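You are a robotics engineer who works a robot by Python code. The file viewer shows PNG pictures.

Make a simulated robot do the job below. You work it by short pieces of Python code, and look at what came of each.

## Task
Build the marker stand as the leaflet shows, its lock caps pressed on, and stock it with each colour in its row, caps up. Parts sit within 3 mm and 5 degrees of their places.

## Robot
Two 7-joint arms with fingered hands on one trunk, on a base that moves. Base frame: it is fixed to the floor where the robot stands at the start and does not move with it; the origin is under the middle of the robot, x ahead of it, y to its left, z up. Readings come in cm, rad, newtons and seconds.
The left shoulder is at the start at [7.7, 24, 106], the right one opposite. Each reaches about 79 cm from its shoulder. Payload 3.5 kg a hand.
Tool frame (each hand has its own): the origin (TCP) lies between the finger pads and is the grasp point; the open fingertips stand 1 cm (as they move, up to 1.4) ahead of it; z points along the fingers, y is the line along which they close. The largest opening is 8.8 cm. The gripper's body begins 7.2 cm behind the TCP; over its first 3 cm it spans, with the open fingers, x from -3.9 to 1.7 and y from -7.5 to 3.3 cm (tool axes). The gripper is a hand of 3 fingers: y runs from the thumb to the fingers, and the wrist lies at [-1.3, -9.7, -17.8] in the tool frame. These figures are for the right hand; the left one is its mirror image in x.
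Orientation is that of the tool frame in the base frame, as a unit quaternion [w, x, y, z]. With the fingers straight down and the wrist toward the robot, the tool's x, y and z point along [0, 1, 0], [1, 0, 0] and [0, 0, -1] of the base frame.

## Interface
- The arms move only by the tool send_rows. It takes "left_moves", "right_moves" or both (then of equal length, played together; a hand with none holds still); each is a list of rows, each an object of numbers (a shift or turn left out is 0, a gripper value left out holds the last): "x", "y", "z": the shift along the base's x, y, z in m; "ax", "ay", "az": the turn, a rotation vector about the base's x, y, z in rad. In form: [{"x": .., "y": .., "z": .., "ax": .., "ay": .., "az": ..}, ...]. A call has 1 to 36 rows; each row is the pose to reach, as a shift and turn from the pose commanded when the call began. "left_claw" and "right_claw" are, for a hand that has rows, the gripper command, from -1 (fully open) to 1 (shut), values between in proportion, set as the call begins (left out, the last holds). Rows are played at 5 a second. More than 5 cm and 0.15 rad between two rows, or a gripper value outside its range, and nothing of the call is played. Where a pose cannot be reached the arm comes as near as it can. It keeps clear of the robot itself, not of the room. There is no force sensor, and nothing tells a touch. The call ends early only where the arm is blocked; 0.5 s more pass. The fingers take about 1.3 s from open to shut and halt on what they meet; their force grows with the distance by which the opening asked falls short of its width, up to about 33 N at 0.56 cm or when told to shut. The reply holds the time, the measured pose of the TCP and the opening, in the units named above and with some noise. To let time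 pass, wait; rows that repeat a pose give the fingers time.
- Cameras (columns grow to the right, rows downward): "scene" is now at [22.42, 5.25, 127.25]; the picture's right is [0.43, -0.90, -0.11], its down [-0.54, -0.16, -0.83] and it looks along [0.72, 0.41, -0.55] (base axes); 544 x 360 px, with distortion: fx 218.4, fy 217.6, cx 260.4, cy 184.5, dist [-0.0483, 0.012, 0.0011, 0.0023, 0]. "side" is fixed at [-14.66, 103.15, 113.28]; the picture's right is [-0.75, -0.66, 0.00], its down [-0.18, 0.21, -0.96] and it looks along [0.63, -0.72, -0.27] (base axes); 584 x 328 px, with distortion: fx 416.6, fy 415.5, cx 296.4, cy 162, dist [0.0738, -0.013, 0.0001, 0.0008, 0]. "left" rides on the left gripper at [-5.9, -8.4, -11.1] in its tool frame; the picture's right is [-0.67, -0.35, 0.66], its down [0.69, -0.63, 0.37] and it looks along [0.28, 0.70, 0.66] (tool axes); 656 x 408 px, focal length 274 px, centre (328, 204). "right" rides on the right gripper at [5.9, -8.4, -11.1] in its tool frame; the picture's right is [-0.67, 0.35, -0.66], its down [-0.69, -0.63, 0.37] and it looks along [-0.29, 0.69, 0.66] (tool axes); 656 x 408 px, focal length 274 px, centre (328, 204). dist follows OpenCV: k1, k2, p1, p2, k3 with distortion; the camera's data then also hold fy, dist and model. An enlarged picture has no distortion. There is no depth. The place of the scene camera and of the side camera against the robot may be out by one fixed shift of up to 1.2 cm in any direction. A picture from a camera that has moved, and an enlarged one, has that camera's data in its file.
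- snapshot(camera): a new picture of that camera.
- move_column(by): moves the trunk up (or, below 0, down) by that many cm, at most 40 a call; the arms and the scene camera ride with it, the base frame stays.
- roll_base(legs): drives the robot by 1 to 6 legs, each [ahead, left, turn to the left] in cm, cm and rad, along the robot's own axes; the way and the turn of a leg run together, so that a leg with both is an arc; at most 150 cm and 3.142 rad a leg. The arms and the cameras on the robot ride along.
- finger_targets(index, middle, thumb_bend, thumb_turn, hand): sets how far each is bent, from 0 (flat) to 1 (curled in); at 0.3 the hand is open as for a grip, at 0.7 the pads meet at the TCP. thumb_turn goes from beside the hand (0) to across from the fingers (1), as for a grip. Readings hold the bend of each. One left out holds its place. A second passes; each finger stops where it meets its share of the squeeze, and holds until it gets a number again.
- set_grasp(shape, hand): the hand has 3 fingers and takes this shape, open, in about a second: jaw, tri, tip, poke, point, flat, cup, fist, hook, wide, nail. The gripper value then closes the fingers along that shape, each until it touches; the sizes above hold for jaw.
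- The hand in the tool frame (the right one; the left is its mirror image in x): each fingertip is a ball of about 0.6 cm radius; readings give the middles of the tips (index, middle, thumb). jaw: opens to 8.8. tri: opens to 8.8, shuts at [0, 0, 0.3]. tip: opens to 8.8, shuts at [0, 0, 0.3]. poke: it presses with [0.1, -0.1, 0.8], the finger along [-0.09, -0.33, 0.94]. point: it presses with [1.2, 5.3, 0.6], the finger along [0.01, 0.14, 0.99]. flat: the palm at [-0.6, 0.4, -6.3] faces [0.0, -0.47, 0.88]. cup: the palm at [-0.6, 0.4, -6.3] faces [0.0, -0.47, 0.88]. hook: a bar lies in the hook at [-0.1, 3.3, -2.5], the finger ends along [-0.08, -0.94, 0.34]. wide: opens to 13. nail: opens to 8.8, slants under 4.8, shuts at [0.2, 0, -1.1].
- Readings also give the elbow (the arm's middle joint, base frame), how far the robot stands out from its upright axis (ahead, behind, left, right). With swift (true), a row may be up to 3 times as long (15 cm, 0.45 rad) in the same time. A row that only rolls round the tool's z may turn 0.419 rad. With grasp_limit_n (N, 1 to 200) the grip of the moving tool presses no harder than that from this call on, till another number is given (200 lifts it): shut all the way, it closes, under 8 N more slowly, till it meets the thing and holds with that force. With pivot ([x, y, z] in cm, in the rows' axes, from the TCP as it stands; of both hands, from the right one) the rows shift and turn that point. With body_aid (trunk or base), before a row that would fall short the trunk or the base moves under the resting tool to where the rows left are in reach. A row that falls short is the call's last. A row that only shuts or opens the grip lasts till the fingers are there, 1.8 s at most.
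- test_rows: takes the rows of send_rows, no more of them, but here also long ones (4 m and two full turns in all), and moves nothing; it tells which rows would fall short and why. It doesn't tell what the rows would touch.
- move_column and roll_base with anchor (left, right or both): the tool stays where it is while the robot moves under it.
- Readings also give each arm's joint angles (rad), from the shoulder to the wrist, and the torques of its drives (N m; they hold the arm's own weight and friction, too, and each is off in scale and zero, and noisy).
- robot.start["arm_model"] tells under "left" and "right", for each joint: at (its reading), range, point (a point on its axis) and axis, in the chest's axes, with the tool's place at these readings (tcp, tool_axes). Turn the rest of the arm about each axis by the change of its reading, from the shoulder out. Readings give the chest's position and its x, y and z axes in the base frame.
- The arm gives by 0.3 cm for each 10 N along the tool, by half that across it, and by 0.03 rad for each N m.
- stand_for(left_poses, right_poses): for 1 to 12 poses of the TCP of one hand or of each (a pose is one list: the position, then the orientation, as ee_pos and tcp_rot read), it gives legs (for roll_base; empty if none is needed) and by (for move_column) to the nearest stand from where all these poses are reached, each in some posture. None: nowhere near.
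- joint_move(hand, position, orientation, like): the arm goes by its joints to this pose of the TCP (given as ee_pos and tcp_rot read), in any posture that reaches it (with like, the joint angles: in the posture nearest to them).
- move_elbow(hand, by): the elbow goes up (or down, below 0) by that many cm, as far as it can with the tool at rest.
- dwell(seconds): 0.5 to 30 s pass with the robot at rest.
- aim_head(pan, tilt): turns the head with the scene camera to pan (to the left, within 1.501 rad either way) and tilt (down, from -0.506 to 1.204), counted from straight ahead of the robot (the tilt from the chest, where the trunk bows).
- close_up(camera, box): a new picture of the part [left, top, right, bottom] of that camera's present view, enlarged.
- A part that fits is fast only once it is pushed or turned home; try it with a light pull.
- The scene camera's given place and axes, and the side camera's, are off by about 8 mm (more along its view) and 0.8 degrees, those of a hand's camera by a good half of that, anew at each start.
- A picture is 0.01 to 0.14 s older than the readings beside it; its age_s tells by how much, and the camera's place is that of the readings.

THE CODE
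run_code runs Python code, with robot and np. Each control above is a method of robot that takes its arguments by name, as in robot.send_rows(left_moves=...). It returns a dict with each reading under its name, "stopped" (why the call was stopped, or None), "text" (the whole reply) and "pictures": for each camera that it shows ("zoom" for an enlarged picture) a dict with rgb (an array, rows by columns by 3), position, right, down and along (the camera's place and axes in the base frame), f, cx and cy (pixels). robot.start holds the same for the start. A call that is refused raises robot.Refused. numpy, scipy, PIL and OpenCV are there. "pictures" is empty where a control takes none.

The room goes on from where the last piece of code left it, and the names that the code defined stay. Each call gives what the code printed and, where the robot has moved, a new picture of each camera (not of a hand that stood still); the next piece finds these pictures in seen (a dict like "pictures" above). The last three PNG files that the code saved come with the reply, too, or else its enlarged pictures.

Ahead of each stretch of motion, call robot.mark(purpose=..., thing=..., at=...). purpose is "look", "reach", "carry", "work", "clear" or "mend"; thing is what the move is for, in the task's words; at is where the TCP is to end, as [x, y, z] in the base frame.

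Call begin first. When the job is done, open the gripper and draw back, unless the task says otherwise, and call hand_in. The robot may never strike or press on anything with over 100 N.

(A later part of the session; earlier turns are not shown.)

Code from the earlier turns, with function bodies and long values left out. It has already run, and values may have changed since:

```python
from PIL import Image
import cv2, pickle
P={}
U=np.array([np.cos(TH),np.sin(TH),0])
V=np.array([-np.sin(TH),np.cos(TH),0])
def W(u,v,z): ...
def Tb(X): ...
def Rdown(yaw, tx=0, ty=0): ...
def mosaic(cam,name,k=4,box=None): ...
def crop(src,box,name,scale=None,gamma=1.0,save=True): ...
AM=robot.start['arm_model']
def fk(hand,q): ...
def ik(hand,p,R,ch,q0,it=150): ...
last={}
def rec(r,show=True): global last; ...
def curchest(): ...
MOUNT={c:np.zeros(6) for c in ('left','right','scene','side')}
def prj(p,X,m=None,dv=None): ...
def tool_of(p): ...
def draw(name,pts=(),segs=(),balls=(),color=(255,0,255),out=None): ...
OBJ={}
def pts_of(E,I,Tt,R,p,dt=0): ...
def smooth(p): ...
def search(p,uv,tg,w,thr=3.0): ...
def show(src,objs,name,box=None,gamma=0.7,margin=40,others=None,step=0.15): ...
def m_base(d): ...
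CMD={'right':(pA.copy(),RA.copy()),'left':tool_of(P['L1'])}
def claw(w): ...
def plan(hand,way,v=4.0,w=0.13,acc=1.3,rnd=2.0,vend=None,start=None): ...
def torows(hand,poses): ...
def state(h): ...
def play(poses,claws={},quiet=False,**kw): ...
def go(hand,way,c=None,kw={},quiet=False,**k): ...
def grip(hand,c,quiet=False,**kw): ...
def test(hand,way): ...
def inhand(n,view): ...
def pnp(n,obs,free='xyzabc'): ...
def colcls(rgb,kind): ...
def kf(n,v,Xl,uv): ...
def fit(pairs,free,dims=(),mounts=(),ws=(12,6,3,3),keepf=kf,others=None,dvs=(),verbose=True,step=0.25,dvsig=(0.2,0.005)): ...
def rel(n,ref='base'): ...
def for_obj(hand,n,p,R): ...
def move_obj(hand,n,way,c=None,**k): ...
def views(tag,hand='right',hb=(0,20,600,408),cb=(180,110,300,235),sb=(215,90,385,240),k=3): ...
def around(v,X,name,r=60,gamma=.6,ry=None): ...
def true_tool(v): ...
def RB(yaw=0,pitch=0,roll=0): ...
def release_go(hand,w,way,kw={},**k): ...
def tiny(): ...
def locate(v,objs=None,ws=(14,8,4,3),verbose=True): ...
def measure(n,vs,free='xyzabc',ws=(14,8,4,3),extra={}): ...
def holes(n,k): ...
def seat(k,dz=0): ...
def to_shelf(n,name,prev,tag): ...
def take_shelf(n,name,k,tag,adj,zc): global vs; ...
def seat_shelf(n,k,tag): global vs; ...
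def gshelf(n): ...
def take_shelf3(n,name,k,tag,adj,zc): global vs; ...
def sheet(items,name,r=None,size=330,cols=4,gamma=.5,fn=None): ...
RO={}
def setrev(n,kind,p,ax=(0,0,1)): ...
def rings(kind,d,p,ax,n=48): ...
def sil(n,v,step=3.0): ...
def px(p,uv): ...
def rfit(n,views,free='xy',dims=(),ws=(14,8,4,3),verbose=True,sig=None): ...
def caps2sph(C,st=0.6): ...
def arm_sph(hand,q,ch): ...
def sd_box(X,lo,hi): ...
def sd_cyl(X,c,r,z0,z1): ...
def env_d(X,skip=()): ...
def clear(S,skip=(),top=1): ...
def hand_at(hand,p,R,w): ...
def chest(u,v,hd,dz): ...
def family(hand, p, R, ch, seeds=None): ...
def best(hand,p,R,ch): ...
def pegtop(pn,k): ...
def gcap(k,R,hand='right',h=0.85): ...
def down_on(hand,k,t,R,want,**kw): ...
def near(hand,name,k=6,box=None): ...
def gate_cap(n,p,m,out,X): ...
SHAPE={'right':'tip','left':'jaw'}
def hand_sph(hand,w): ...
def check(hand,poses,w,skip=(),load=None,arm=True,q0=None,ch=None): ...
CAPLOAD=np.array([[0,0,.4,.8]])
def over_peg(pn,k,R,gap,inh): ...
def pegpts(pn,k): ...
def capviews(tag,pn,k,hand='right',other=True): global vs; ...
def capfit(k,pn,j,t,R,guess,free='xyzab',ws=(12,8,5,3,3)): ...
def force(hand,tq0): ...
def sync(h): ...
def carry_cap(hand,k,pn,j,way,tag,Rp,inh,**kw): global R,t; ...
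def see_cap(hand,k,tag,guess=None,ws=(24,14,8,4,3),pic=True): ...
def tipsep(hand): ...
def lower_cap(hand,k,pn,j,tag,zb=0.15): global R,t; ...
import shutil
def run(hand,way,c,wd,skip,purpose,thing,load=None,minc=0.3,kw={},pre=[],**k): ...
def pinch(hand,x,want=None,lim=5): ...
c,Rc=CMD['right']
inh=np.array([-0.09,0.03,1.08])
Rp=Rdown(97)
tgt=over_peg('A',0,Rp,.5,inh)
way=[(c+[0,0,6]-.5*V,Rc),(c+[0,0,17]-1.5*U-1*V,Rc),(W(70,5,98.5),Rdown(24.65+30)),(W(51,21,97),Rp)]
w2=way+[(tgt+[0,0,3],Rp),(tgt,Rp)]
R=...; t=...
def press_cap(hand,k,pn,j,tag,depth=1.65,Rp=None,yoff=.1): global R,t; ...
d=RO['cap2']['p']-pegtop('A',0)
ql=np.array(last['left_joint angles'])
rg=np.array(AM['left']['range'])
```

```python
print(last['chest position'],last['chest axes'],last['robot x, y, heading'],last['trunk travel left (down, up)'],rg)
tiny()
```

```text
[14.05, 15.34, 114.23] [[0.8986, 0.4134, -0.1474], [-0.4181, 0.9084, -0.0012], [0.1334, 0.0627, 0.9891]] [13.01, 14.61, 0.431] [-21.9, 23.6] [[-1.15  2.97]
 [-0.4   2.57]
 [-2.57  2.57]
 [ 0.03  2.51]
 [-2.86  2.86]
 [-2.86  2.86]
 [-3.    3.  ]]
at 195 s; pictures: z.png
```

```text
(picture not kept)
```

```python
def swivel(hand,p,R,ch,q0,n=14,step=.08):
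    rg=np.array(AM[hand]['range']); q,e,el=ik(hand,p,R,ch,q0,100); out=[(q,el)]
    if e>.02: return []
    for sg in (1,-1):
        qq=q.copy(); pn=None
        for i in range(n):
            x,Rx,pts,axs=fk(hand,qq); J=np.vstack([np.cross(axs,x-pts).T/30,axs.T]); nv=np.linalg.svd(J)[2][-1]
            nv=nv*(sg if pn is None else np.sign(nv@pn)); pn=nv
            qq,e,el=ik(hand,p,R,ch,qq+nv*step,30)
            if e>.005: break
            out.append((qq.copy(),el))
    return sorted(out,key=lambda o:o[1][2])
uv0=Tb(np.r_[last['robot x, y, heading'][:2],0]); print(uv0, chest(uv0[0],uv0[1],.431,8.8)[0])
R5=Rdown(24.65-92); R1=Rdown(24.65-62,0,10); R1b=Rdown(24.65-75,10,10)
for dz in (8.8,12,15,18):
    ch=chest(uv0[0],uv0[1],.431,dz); print('dz',dz)
    for k,Rg in (('cap5',R5),('cap1',R1),('cap1',R1b)):
        p=RO[k]['p']+[0,0,.85]-Rg@np.array([0,0,.35]); S=swivel('left',p,Rg,ch,ql)
        q,e,el=ik('left',p,Rg,ch,ql,100)
        print(' ',k,'default el z %.1f q3 %.2f'%(el[2],q[3]),clear(arm_sph('left',q,ch),[k]),'|',[(round(el[2]),clear(arm_sph('left',q,ch),[k])[0]) for q,el in S[len(S)//2::3]])
tiny()
```

```text
[17.92  7.86  0.  ] [ 14.47  15.28 116.07]
dz 8.8
  cap5 default el z 98.8 q3 1.20 (-0.75, 'A') | [(99, -0.75), (101, 0.27), (103, 1.34), (105, 2.3), (107, 3.22)]
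  cap1 default el z 98.9 q3 1.09 (1.16, 'A') | [(99, 1.16), (101, 1.73), (103, 2.88), (106, 4.18), (108, 4.38)]
  cap1 default el z 101.9 q3 0.89 (2.77, 'leaflet') | [(102, 2.77), (104, 2.76), (105, 2.75), (107, 2.76), (109, 2.76)]
dz 12
  cap5 default el z 101.6 q3 1.01 (0.61, 'A') | [(102, 0.61), (103, 1.25), (105, 2.01), (107, 2.81), (108, 3.46)]
  cap1 default el z 102.1 q3 0.89 (3.9, 'A') | [(102, 3.9), (104, 4.22), (105, 4.31), (107, 4.32), (109, 4.32)]
  cap1 default el z 105.5 q3 0.62 (2.87, 'leaflet') | [(106, 2.87), (106, 2.85), (108, 2.85), (109, 2.86), (110, 2.87)]
dz 15
  cap5 default el z 104.8 q3 0.78 (2.21, 'A') | [(105, 2.21), (106, 2.57), (107, 3.05), (108, 3.59), (110, 3.7)]
  cap1 default el z 106.0 q3 0.61 (4.41, 'B') | [(106, 4.41), (107, 4.4), (108, 4.39), (109, 4.38), (110, 4.39)]
  cap1 default el z 110.7 q3 0.19 (4.01, 'leaflet') | []
dz 18
  cap5 default el z 110.1 q3 0.33 (4.02, 'leaflet') | [(110, 4.02), (110, 4.03), (111, 4.06), (111, 4.1), (111, 4.16)]
  cap1 default el z 111.5 q3 0.19 (4.86, 'B') | []
  cap1 default el z 111.2 q3 0.06 (5.09, 'B') | []
at 195 s; pictures: z.png
```

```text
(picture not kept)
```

```python
c,Rc=CMD['right']
robot.mark(purpose='clear',thing='lock cap',at=(c+[0,0,8]).tolist())
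play({'right':[(c+[0,0,.8],Rc),(c+[0,0,2],Rc)]},quiet=True)
r=rec(robot.move_column(by=6)); print(r['stopped'],last['chest position'],last['trunk travel left (down, up)'])
robot.mark(purpose='reach',thing='lock cap',at=(RO['cap5']['p']+[0,0,1.2]).tolist())
r=rec(robot.set_grasp(shape='tip',hand='left')); SHAPE['left']='tip'
sync('right'); sync('left'); print(state('left')); print(state('right'))
```

```text
None [12.46, 14.68, 120.35] [-27.9, 17.6]
right sync [30.03 47.73 95.03] read [30.0, 47.78, 94.93] rot diff [0.   0.   0.22]
left sync [36.85 58.45 94.98] read [36.87, 58.5, 95.05] rot diff [-0.26 -0.51  0.05]
left t=197.8 tcp [36.87 58.5  95.05] cmd [36.85 58.45 94.98] rot err [-0.26 -0.51  0.05] grip 8.51 tips [[0.07, 4.6, 0.29], [0.81, -0.27, -3.47], [0.01, -4.93, 0.11]] q [ 0.58  1.28 -0.52  1.79  2.4  -1.57 -0.75] elbow [ 33.35  59.16 113.26]
right t=197.8 tcp [30.   47.78 94.93] cmd [30.03 47.73 95.03] rot err [0.   0.   0.22] grip 0.0 tips [[0.18, -0.17, 0.27], [-0.72, -0.22, -4.91], [-0.45, 0.09, 0.04]] q [ 1.42  0.06 -1.32  1.67  1.23 -1.27  1.05] elbow [ 50.56  -7.1  112.96]
at 198 s; pictures: scene, right, left, side
```

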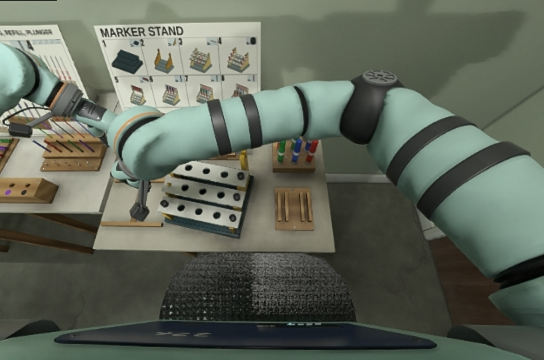

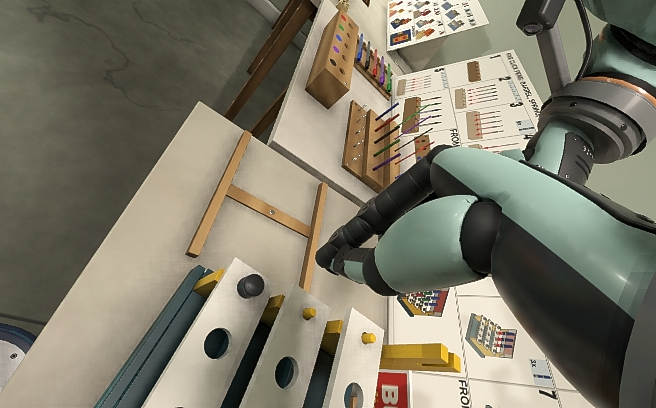

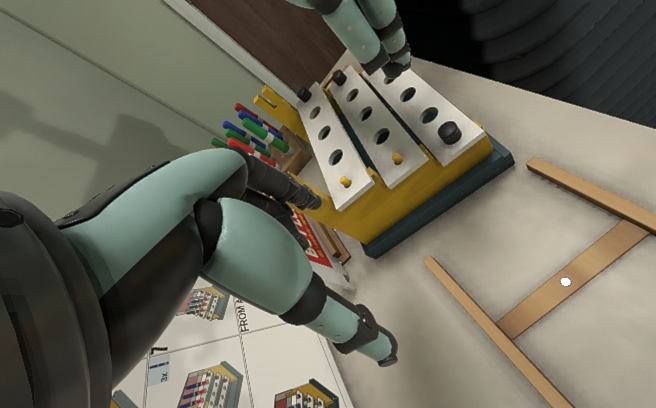

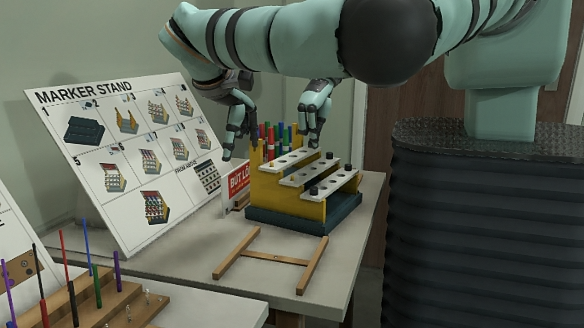

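```python
def run2(ways,claws,wds,skips,purpose,thing,at,loads={},minc=.3,kw={},do=True,**k):
    pss={h:plan(h,w,**k) for h,w in ways.items()}; ok=True
    for h in ways:
        r=robot.test_rows(**{h+'_moves':torows(h,ways[h])}); print(h,r['text'].split('\n')[0]); ok&='every row is in reach' in r['text']
        ok&=check(h,pss[h],wds[h],skips.get(h,()),loads.get(h))>minc
    n=max(len(x) for x in pss.values()); dm=99
    if len(ways)==2:
        for i in range(n):
            A_,B_=[hand_at(h,*pss[h][min(i,len(pss[h])-1)],wds[h]) for h in ('left','right')]
            dm=min(dm,(np.linalg.norm(A_[:,None,:3]-B_[None,:,:3],axis=2)-A_[:,3][:,None]-B_[:,3][None]).min())
        print('hand-hand',round(dm,1)); ok&=dm>3
    if ok and do:
        robot.mark(purpose=purpose,thing=thing,at=[float(a) for a in at]); play(pss,claws,**kw)
    else: print('NOT RUN')
    return ok and do
R5=Rdown(24.65-92); p5=RO['cap5']['p']+[0,0,1.4]
cl,Rl=CMD['left']; cr,Rr=CMD['right']
ways={'left':[(W(64.5,34,98),R5),(W(69,14,97),R5),(p5+[0,0,11],R5),(p5+[0,0,5],R5)],'right':[(W(46,22,97),Rr),(W(48,-4,97),Rdown(103))]}
if run2(ways,{'left':claw(2.8),'right':claw(3.2)},{'left':4.0,'right':3.2},{'left':['cap5']},'reach','lock cap',p5,v=3.8,acc=.9,rnd=2):
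    print('arm',clear(arm_sph('left',np.array(last['left_joint angles']),curchest()),[],3))
    q,e,el=ik('left',p5,R5,curchest(),last['left_joint angles']); print('pred',el,clear(arm_sph('left',q,curchest()),[],3))
    views('65','left',hb=(150,60,560,408),cb=None,sb=None)
```

```text
left every row is in reach
16 rows: hand (2.37, 'mB1', 13) load (99,) arm (5.0, 'A', 15) margin 0.46 ikerr 0.000
right every row is in reach
14 rows: hand (6.7, 'cap4', 7) load (99,) arm (15.68, 'B', 0) margin 0.05 ikerr 0.001
hand-hand 6.8
left t=202.1 tcp [59.47 38.13 84.39] cmd [59.33 38.07 84.35] rot err [-0.04 -0.36  0.19] grip 2.72 tips [[0.01, 2.01, 0.38], [0.81, -0.3, -3.87], [0.02, -2.17, 0.27]] q [ 1.02  0.4  -0.87  1.1   1.86 -1.33 -0.64] elbow [ 48.    36.78 105.21]
right t=202.1 tcp [45.21 16.37 96.97] cmd [45.3  16.37 97.  ] rot err [0.23 0.03 0.21] grip 3.31 tips [[-0.1, 2.15, 0.3], [-0.74, -0.39, -3.93], [-0.02, -2.32, 0.23]] q [ 1.11  1.32 -1.21  2.47  1.56 -0.9   0.29] elbow [ 39.44 -41.09 119.8 ]
arm [(5.12, 'A'), (6.12, 'leaflet'), (10.35, 's3')]
pred [ 29.    50.93 103.67] [(1.63, 'A'), (3.44, 'leaflet'), (6.89, 'sign')]
at 202 s; pictures: scene, right, left, side, 1582_zoom.png, 1583_zoom.png, 1584_zoom.png
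```

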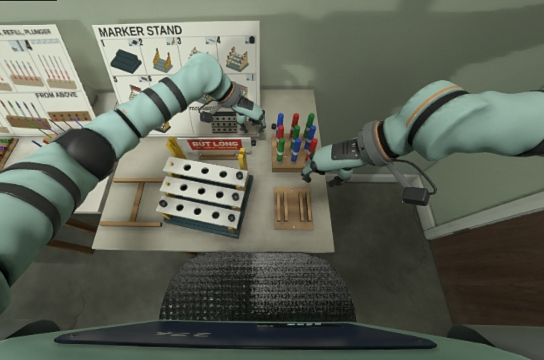

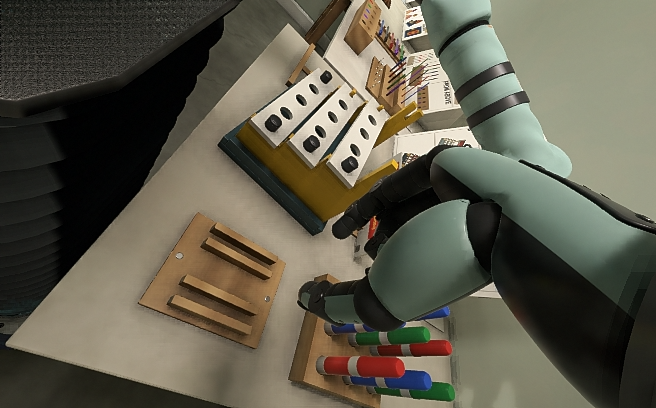

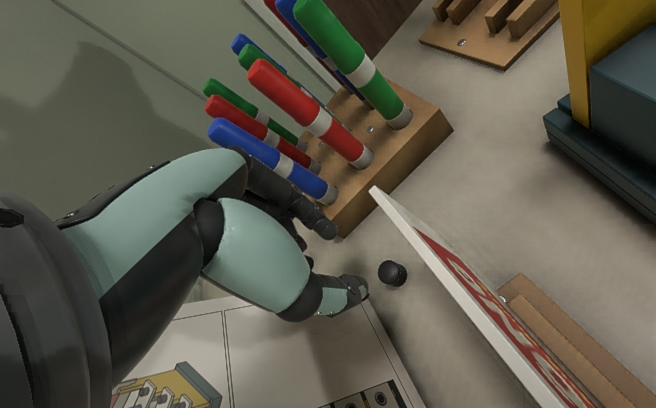

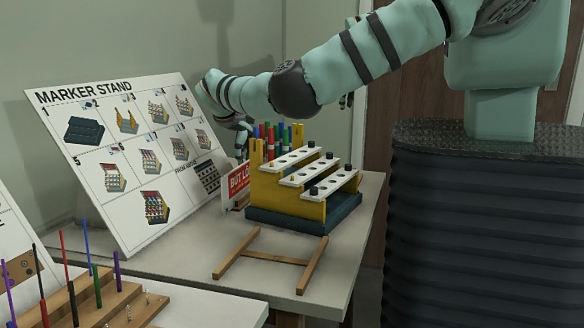

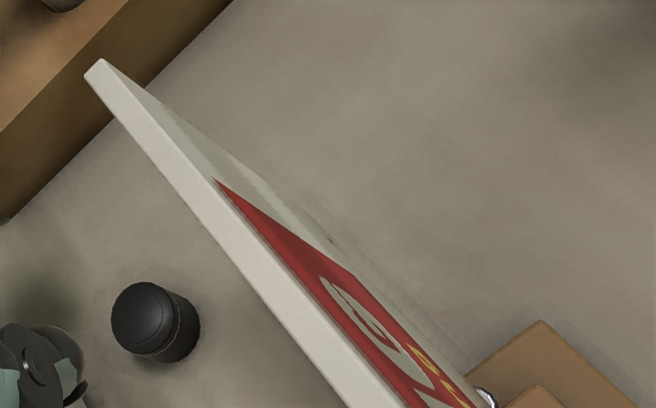

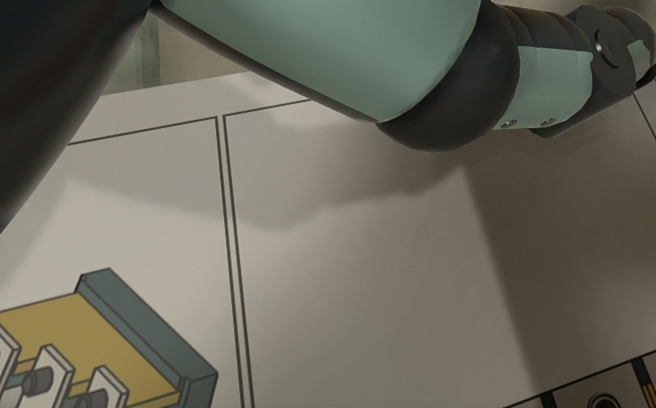

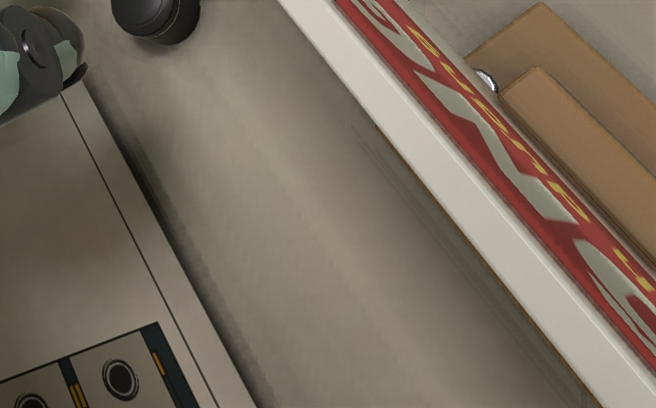

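```python
mosaic('left','L65n',6,[338,215,447,330]); v='L65n'; P[v]['dv']=np.r_[CMD['left'][0]-tool_of(P[v])[0],0,0,0]
p0=RO['cap5']['p'].copy(); rfit('cap5',[v],'xy',ws=(30,20,10,5)); print(RO['cap5']['p']-p0)
setrev('tmp','cap',RO['cap5']['p']); rfit('tmp',[v],'xyz',ws=(8,4,3)); t,R=true_tool(v); print(R.T@(RO['tmp']['p']-t)); RO.pop('tmp')
S=arm_sph('left',np.array(last['left_joint angles']),curchest())
mosaic('side','S65',3,[170,40,400,220]); crop('S65',[0,0,690,540],'a',gamma=.7,scale=1.2); draw('a',balls=[(s[:3],s[3]) for s in S[::4]])
mosaic('right','R65',3,[330,0,620,220]); crop('R65',[0,0,870,660],'b',gamma=.7,scale=1); draw('b',balls=[(s[:3],s[3]) for s in S[::4]])
```

```text
cap5 [59.18 37.92 77.95] tilt [0. 0.] L65n:159,0.84 
[-0.15 -0.16  0.  ]
tmp [59.09 37.98 78.12] tilt [0. 0.] L65n:159,0.25 
[-0.27 -0.02  6.22]
at 202 s; pictures: a.png, b.png
```

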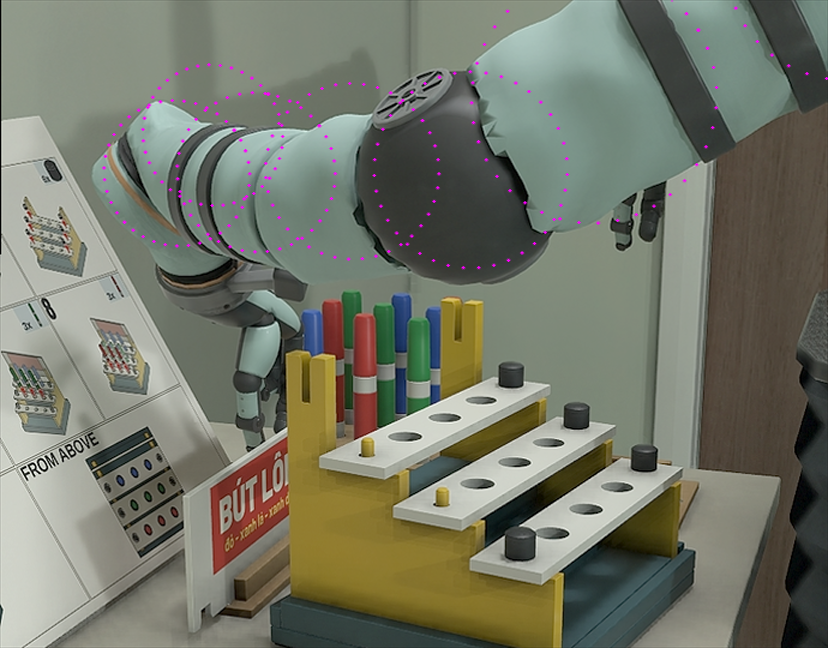

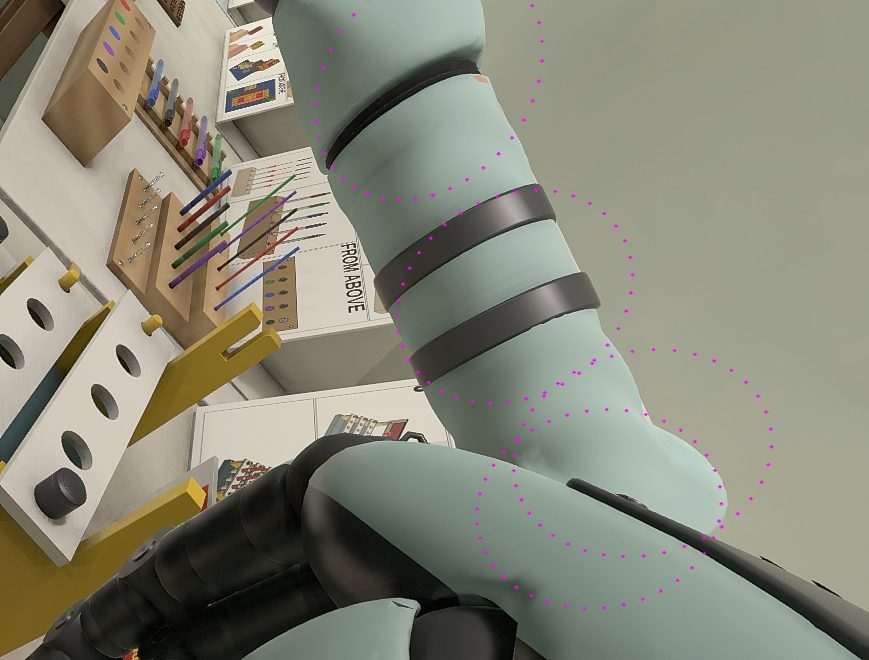

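```python
RO['cap5']['p'][:2]=[59.12,37.96]; p5=RO['cap5']['p']+[0,0,1.45]
robot.mark(purpose='reach',thing='lock cap',at=p5.tolist())
r=rec(robot.move_elbow(hand='left',by=6)); print(r['text'].split('time:')[0]); print(state('left'))
q,e,el=ik('left',p5,R5,curchest(),last['left_joint angles']); ca=clear(arm_sph('left',q,curchest()),[],3); print('pred',el,ca)
if ca[0][0]>2.8:
    c,Rc=CMD['left']
    if run('left',[(p5+[0,0,3.5],R5),(p5,R5)],None,2.8,['cap5'],'reach','lock cap',v=1.6,acc=.6,rnd=1):
        print('arm',clear(arm_sph('left',np.array(last['left_joint angles']),curchest()),[],3))
        x=see_cap('left','cap5','66')
```

```text
left t=203.1 tcp [59.49 38.13 84.4 ] cmd [59.33 38.07 84.35] rot err [ 0.07 -0.34  0.19] grip 2.72 tips [[0.01, 2.01, 0.38], [0.81, -0.3, -3.87], [0.02, -2.17, 0.27]] q [ 1.23  0.52 -1.33  1.1   2.19 -1.01 -0.79] elbow [ 50.97  37.95 110.78]
pred [ 30.57  53.2  108.04] [(3.42, 'A'), (3.84, 'leaflet'), (6.52, 'sign')]
6 rows: hand (1.88, 'sign', 5) load (99,) arm (3.43, 'A', 5) margin 0.66 ikerr 0.001
left t=204.7 tcp [59.27 38.   79.38] cmd [59.12 37.96 79.4 ] rot err [-0.04 -0.36  0.19] grip 2.72 tips [[0.01, 2.01, 0.38], [0.81, -0.3, -3.87], [0.02, -2.17, 0.27]] q [ 1.15  0.42 -1.3   0.95  2.16 -1.   -0.91] elbow [ 49.57  36.26 107.88]
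arm [(3.44, 'A'), (4.08, 'leaflet'), (6.57, 'sign')]
tmp [59.18 38.02 78.09] tilt [0. 0.] L66:59,0.22 
cap in tool [ 0.08 -0.03  1.31] moved [0.06 0.06 0.14]
at 205 s; pictures: scene, left, side, a.png
```

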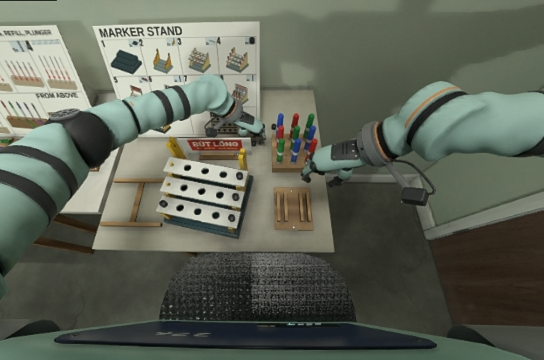

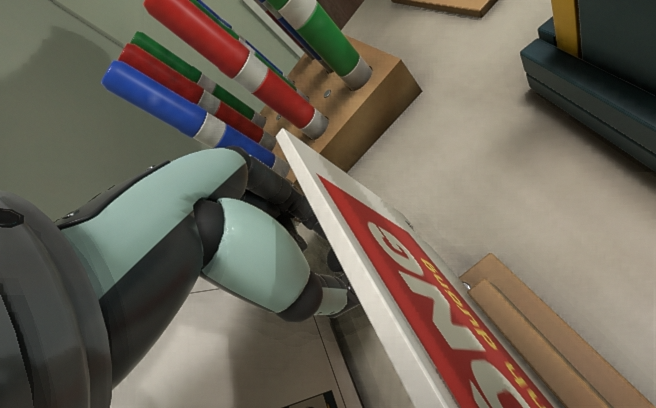

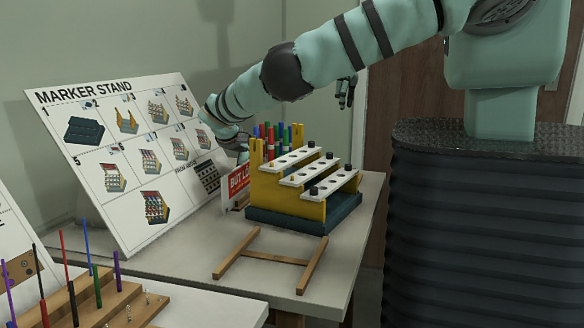

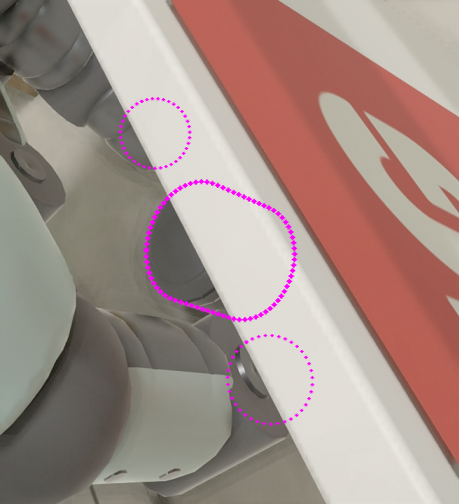

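```python
ok=pinch('left',np.array([0.04,-0.03,1.29]),want=[0.04,-0.03,1.2])
c,Rc=CMD['left']
x=see_cap('left','cap5','67',ws=(8,6,5,4,3))
inh=np.array([0.04,0.0,1.15]); Rp=Rdown(-72); tgt=over_peg('A',2,Rp,.5,inh)
way=[(c+[0,0,6],Rc),(c+[0,0,16.5],Rc),(W(62,22,97),Rp),(tgt+[0,0,5],Rp)]
w2=way+[(tgt,Rp)]
ps=plan('left',w2,v=3.5,w=.14,acc=.7,rnd=1.5); check('left',ps,1.1,['cap5'],CAPLOAD); print(check.q, Tb(tgt))
print(clear(hand_at('left',tgt-[0,0,1.3],Rp,2.3),['s3'],4))
for yw in (-65,-77,-90): print(yw,clear(hand_at('left',tgt-[0,0,1.3],Rdown(yw),2.3)[hand_sph('left',2.3)[:,2]<-.8],['s3'],2))
```

```text
left t=207.0 tcp [59.09 37.99 79.33] cmd [59.12 37.96 79.31] rot err [-0.04 -0.36  0.19] grip 0.0 tips [[-0.14, 0.26, 0.41], [0.66, -0.29, -4.01], [0.01, -0.63, 0.33]] q [ 1.15  0.42 -1.3   0.95  2.16 -1.   -0.91] elbow [ 49.57  36.26 107.88]
tip separation 0.89
tmp [59.11 38.02 78.03] tilt [0. 0.] L67:3,0.44 
cap in tool [ 0.01 -0.06  1.28] moved [-0.07  0.    0.08]
18 rows: hand (0.49, 'A', 17) load (0.65, 'A', 17) arm (3.59, 'A', 0) margin 0.49 ikerr 0.001
[ 1.03  1.33 -1.23  1.95  2.28 -1.04 -0.84] [55.9  28.93 91.96]
[(0.46, 'A'), (3.06, 's2'), (5.48, 'base'), (7.74, 's1')]
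-65 [(0.32, 'A'), (4.07, 's2')]
-77 [(0.55, 'A'), (4.12, 's2')]
-90 [(0.81, 'A'), (3.89, 's2')]
at 207 s; pictures: scene, left, side, a.png
```

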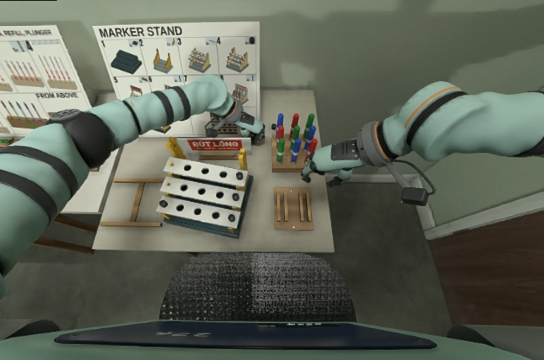

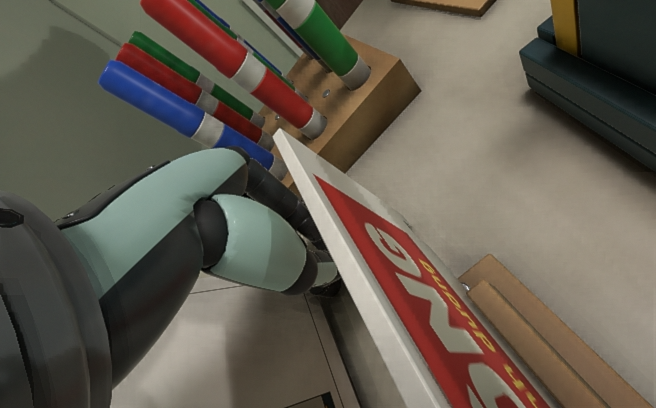

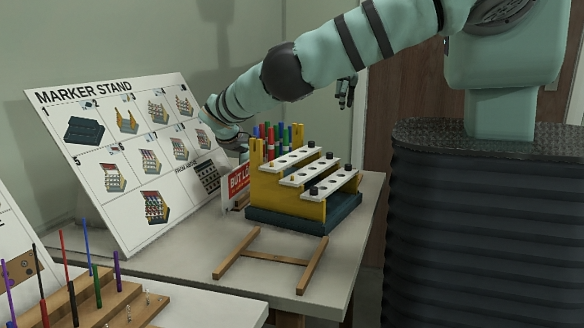

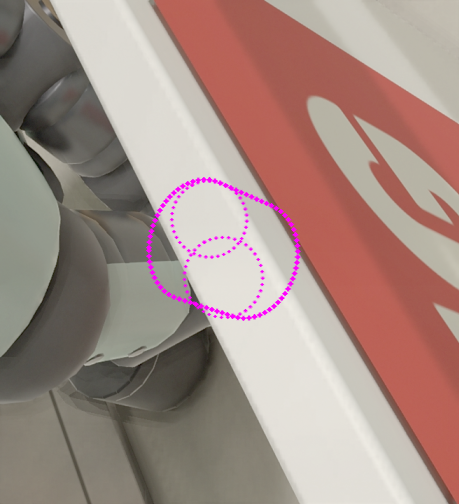

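```python
mosaic('left','L68',6,[270,230,379,330]); crop('L68',[0,0,654,600],'a',gamma=.4,scale=1.3)
mosaic('scene','C68',6,[225,105,295,160]); crop('C68',[0,0,420,330],'b',gamma=.5,scale=2)
mosaic('side','S68',6,[205,150,275,220]); crop('S68',[0,0,420,420],'c',gamma=.5,scale=1.5)
```

```text
at 207 s; pictures: a.png, b.png, c.png
```

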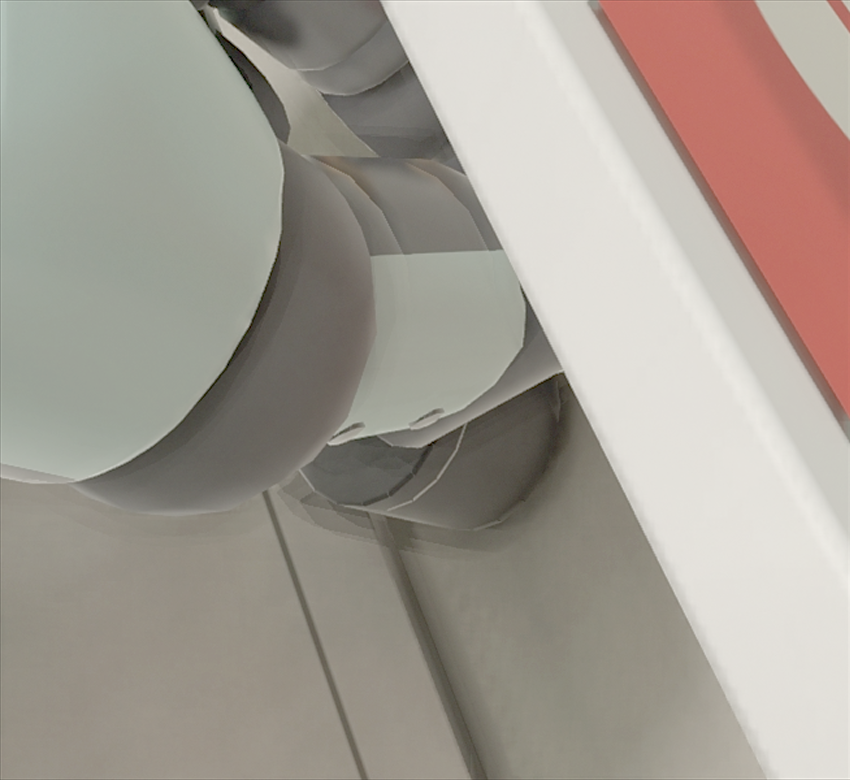

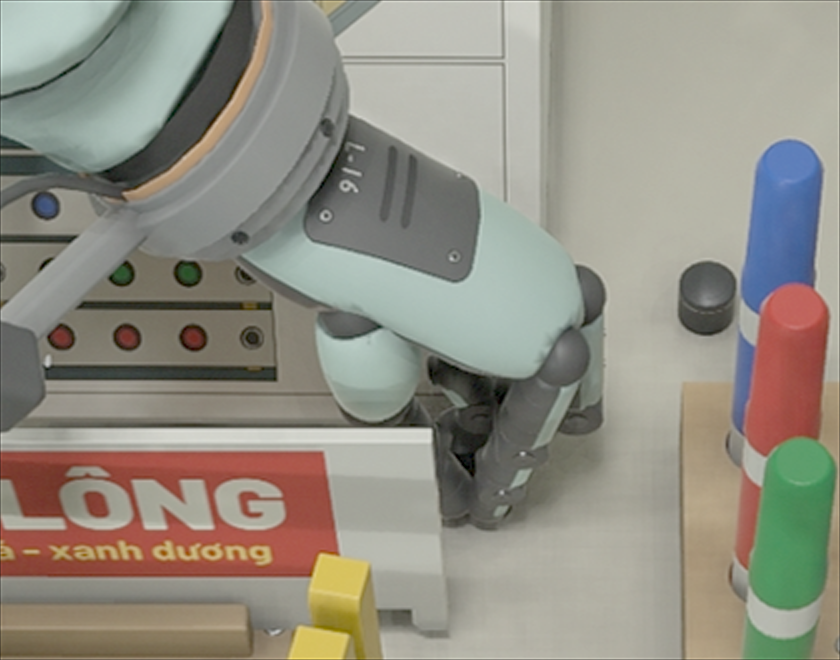

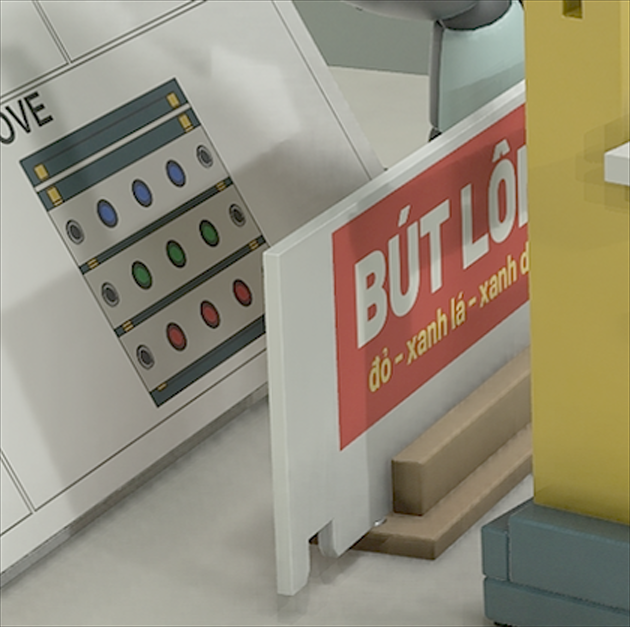

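```python
c,Rc=CMD['left']; v='L68'; P[v]['dv']=np.r_[c-tool_of(P[v])[0],0,0,0]; t,R=true_tool(v)
setrev('tmp','cap',t+R@np.array([1.5,-1.2,1.2])); rfit('tmp',[v],'xy',ws=(30,20,10,5,3)); print(R.T@(RO['tmp']['p']-t),Tb(RO['tmp']['p']))
crop('L68',[0,0,654,600],'c',gamma=.4,scale=.8); draw('c',pts=sil('tmp',v,8)[5])
def toolview(v,mirror,X0=np.array([0,0,0.]),half=3.2,size=640):
    # warp onto the plane through X0 that faces the nominal right camera
    t,R=true_tool(v); n=X0-np.array([5.9,-8.4,-11.1]); n/=np.linalg.norm(n); e1=np.array([-.67,.35,-.66]); e1-=n*(e1@n); e1/=np.linalg.norm(e1); e2=np.cross(n,e1)
    g=(np.arange(size)-size/2)/(size/2)*half; G=X0+g[None,:,None]*e1+g[:,None,None]*e2
    if mirror: G=G*[-1,1,1]
    uv=prj(P[v],G.reshape(-1,3)@R.T+t).reshape(size,size,2).astype(np.float32)-.5
    im=cv2.remap(P[v]['rgb'],uv[...,0],uv[...,1],cv2.INTER_LINEAR); return (255*(im/255.)**.5).astype(np.uint8)
A_=toolview('R47',False); B_=toolview('L66',True); C_=toolview('L65',True)
def grid(im):
    im=im.copy()
    for k in range(20,640,100): im[k,::3]=(255,0,255); im[::3,k]=(255,0,255)
    return im
Image.fromarray(np.hstack([grid(A_),grid(B_)])).save('a.png'); Image.fromarray(np.hstack([grid(A_),grid(C_)])).save('b.png'); print(MOUNT)
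```

```text
tmp [60.26 39.67 78.11] tilt [0. 0.] L68:29,0.77 
[ 1.71 -1.14  1.2 ] [71.31 10.94 78.11]
{'left': array([-0.06,  0.02, -0.08,  0.  , -0.  , -0.01]), 'right': array([-0.61, -0.02,  0.55, -0.  , -0.  ,  0.  ]), 'scene': array([ 0.86, -0.13,  2.48, -0.  , -0.01,  0.  ]), 'side': array([-0.36,  0.55, -0.01, -0.01, -0.  , -0.01])}
at 207 s; pictures: c.png, a.png, b.png
```

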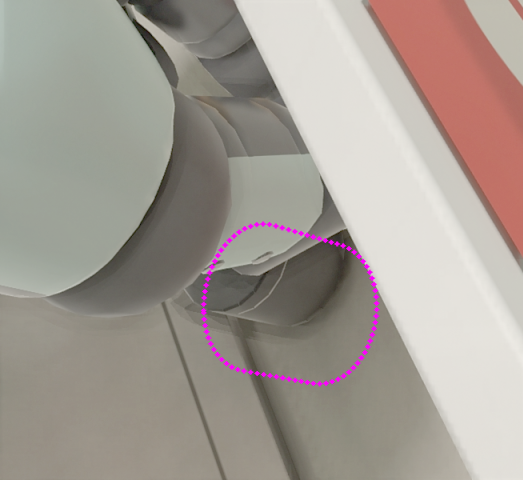

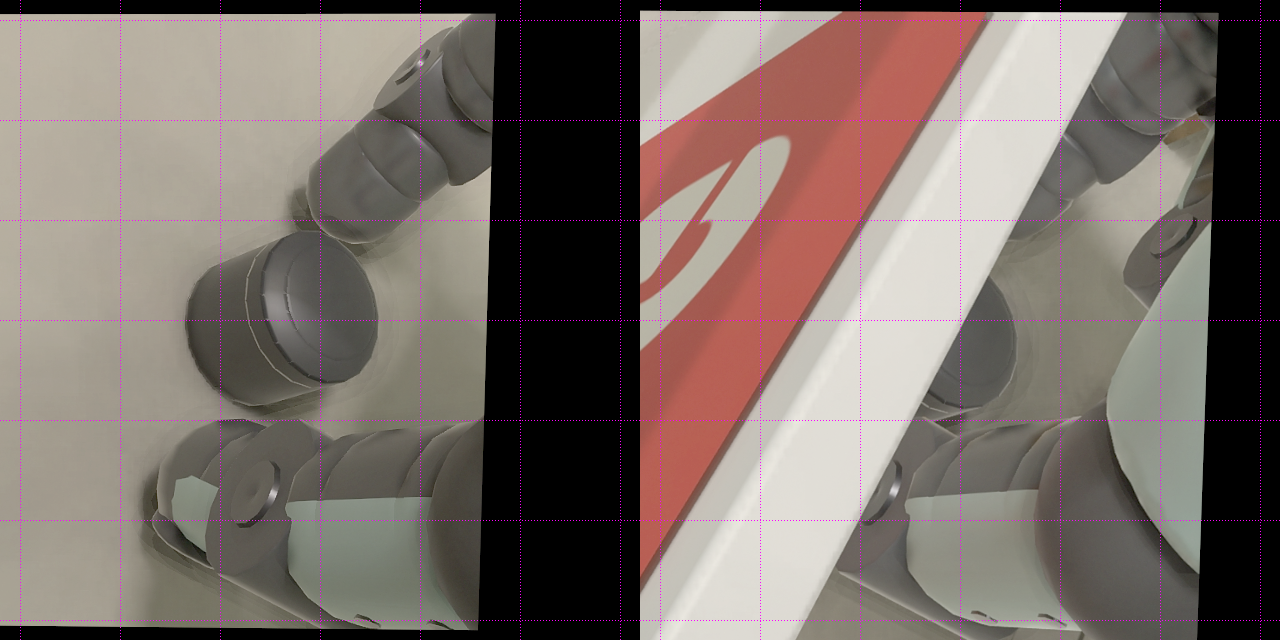

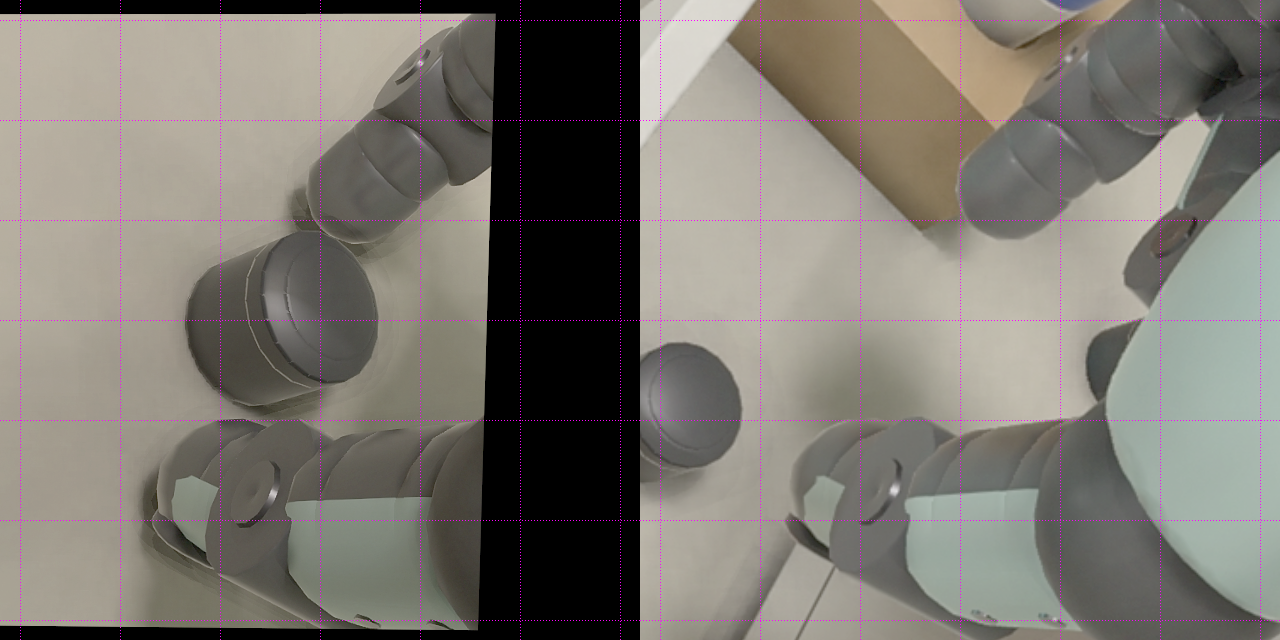

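```python
setrev('tmp','cap',t+R@np.array([1.5,-.4,1.2])); rfit('tmp',[v],'xy',ws=(20,10,5,3)); xx=R.T@(RO['tmp']['p']-t); print(xx,Tb(RO['tmp']['p']))
crop('L68',[0,0,654,600],'c',gamma=.4,scale=.8); draw('c',pts=sil('tmp',v,8)[5])
RO['cap5']['p'][:2]=RO['tmp']['p'][:2]; RO.pop('tmp')
p5=np.r_[RO['cap5']['p'][:2],79.4]
print(clear(hand_at('left',p5-[0,0,.2],R5,2.8),['cap5'],4))
q,e,el=ik('left',p5,R5,curchest(),last['left_joint angles']); print('pred',el,clear(arm_sph('left',q,curchest()),[],3))
```

```text
tmp [60.57 38.95 78.12] tilt [0. 0.] L68:49,1.57 
[ 1.72 -0.35  1.2 ] [71.29 10.15 78.12]
[(0.7, 'leaflet'), (2.43, 'block'), (2.71, 'sign'), (3.04, 'mB1')]
pred [ 31.48  51.5  107.83] [(2.43, 'leaflet'), (3.8, 'A'), (7.55, 'sign')]
at 207 s; pictures: c.png
```

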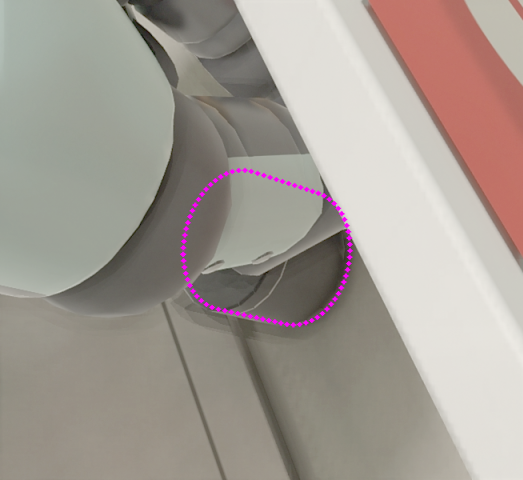

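```python
best_=max(((clear(hand_at('left',p5-[0,0,.2],Rdown(24.65+ya),2.8),['cap5'])[0],ya) for ya in range(-96,-76,2))); print(best_)
R5=Rdown(24.65+best_[1]); c,Rc=CMD['left']; p5[2]=79.36
ps=[(c+[0,0,.05],Rc)]*2+plan('left',[(p5,R5)],v=1.0,acc=.5,start=(c+[0,0,.05],Rc))
if check('left',ps,2.8,['cap5'])>.5:
    robot.mark(purpose='mend',thing='lock cap',at=p5.tolist())
    play({'left':ps},{'left':claw(2.7)})
    x=see_cap('left','cap5','69')
```

```text
(0.76, -90)
6 rows: hand (0.84, 'leaflet', 5) load (99,) arm (2.66, 'leaflet', 5) margin 0.65 ikerr 0.001
left t=209.3 tcp [60.56 39.05 79.34] cmd [60.57 38.95 79.36] rot err [-0.25  0.06 -0.05] grip 2.47 tips [[0.03, 1.97, 0.36], [0.71, -0.33, -3.91], [0.03, -2.0, 0.23]] q [ 1.16  0.37 -1.26  0.82  2.2  -1.04 -0.95] elbow [ 50.11  34.71 107.71]
tmp [60.49 38.9  78.23] tilt [0. 0.] L69:132,0.39 
cap in tool [-0.1   0.01  1.13] moved [-0.08 -0.05  0.28]
at 209 s; pictures: scene, left, side, a.png
```

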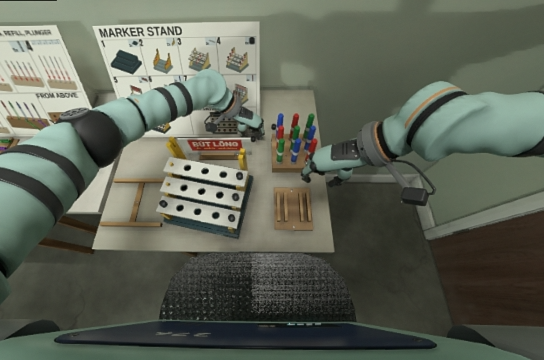

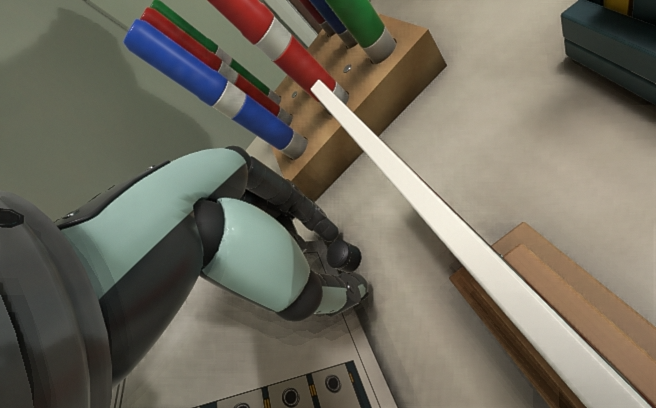

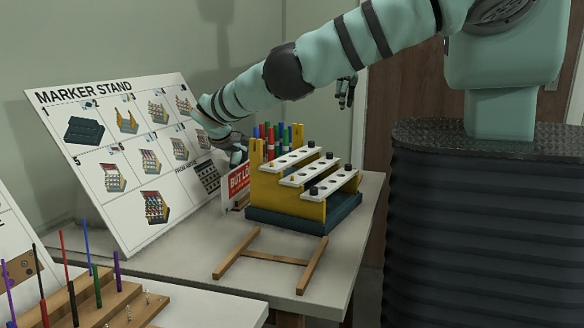

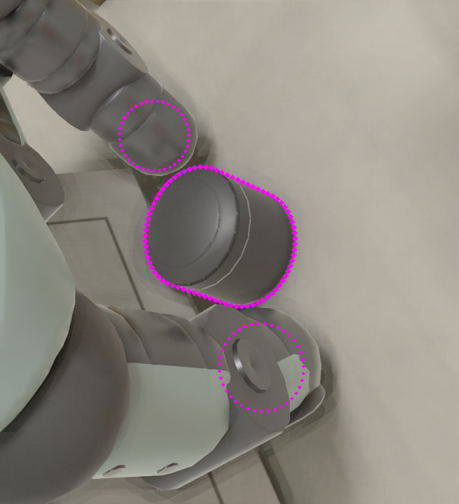

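```python
mosaic('scene','C69',6,[150,105,310,240])
fit([(m,'C69') for m in OBJ],{},dvs=['C69'],ws=(14,8,4,3),dvsig=(0.2,0.003),step=.35)
t,R=true_tool('L69'); setrev('tmp','cap',t+R@x)
sheet([('C69',t,4.0),('C69',t,4.0)],'a',size=600,cols=2,gamma=.45,fn=lambda i,v: np.r_[sil('tmp',v,2)[5],[t+R@np.array(x_) for x_ in last['left_fingertips']]] if i else np.zeros((0,3))+t)
```

```text
base/C69:244,0.64 A/C69:148,0.62 B/C69:152,0.61 s1/C69:249,0.33 s2/C69:257,0.26 s3/C69:252,0.53
C69 dv [0.16 0.21 0.14] [-0.22  0.16 -0.1 ];
at 209 s; pictures: a.png
```

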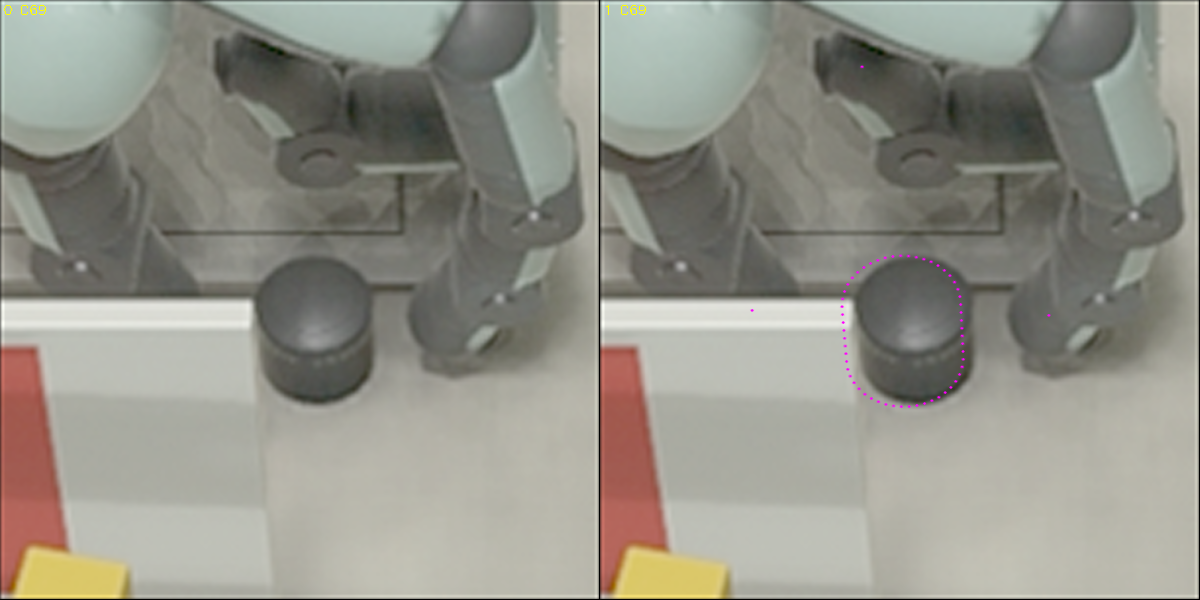

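```python
c,Rc=CMD['left']; d=Rc@np.array([-0.07,0.06,-0.02])
robot.mark(purpose='reach',thing='lock cap',at=(c+d).tolist())
play({'left':[(c+d,Rc)]*3},{'left':claw(1.6)},grasp_limit_n=3)
x=see_cap('left','cap5','70',ws=(10,6,5,4,3))
Image.fromarray(np.hstack([grid(toolview('R48',False)),grid(toolview('L70',True))])).save('b.png')
```

```text
left t=210.8 tcp [60.63 38.88 79.28] cmd [60.53 38.87 79.38] rot err [-0.11 -0.02 -0.05] grip 1.78 tips [[-0.01, 1.46, 0.24], [0.67, -0.34, -4.01], [0.02, -1.51, 0.18]] q [ 1.16  0.37 -1.27  0.83  2.2  -1.04 -0.94] elbow [ 50.11  34.71 107.71]
tmp [60.32 39.   78.07] tilt [0. 0.] L70:38,0.25 
cap in tool [-0.13 -0.21  1.31] moved [-0.17  0.11  0.12]
at 211 s; pictures: scene, left, side, a.png, b.png
```

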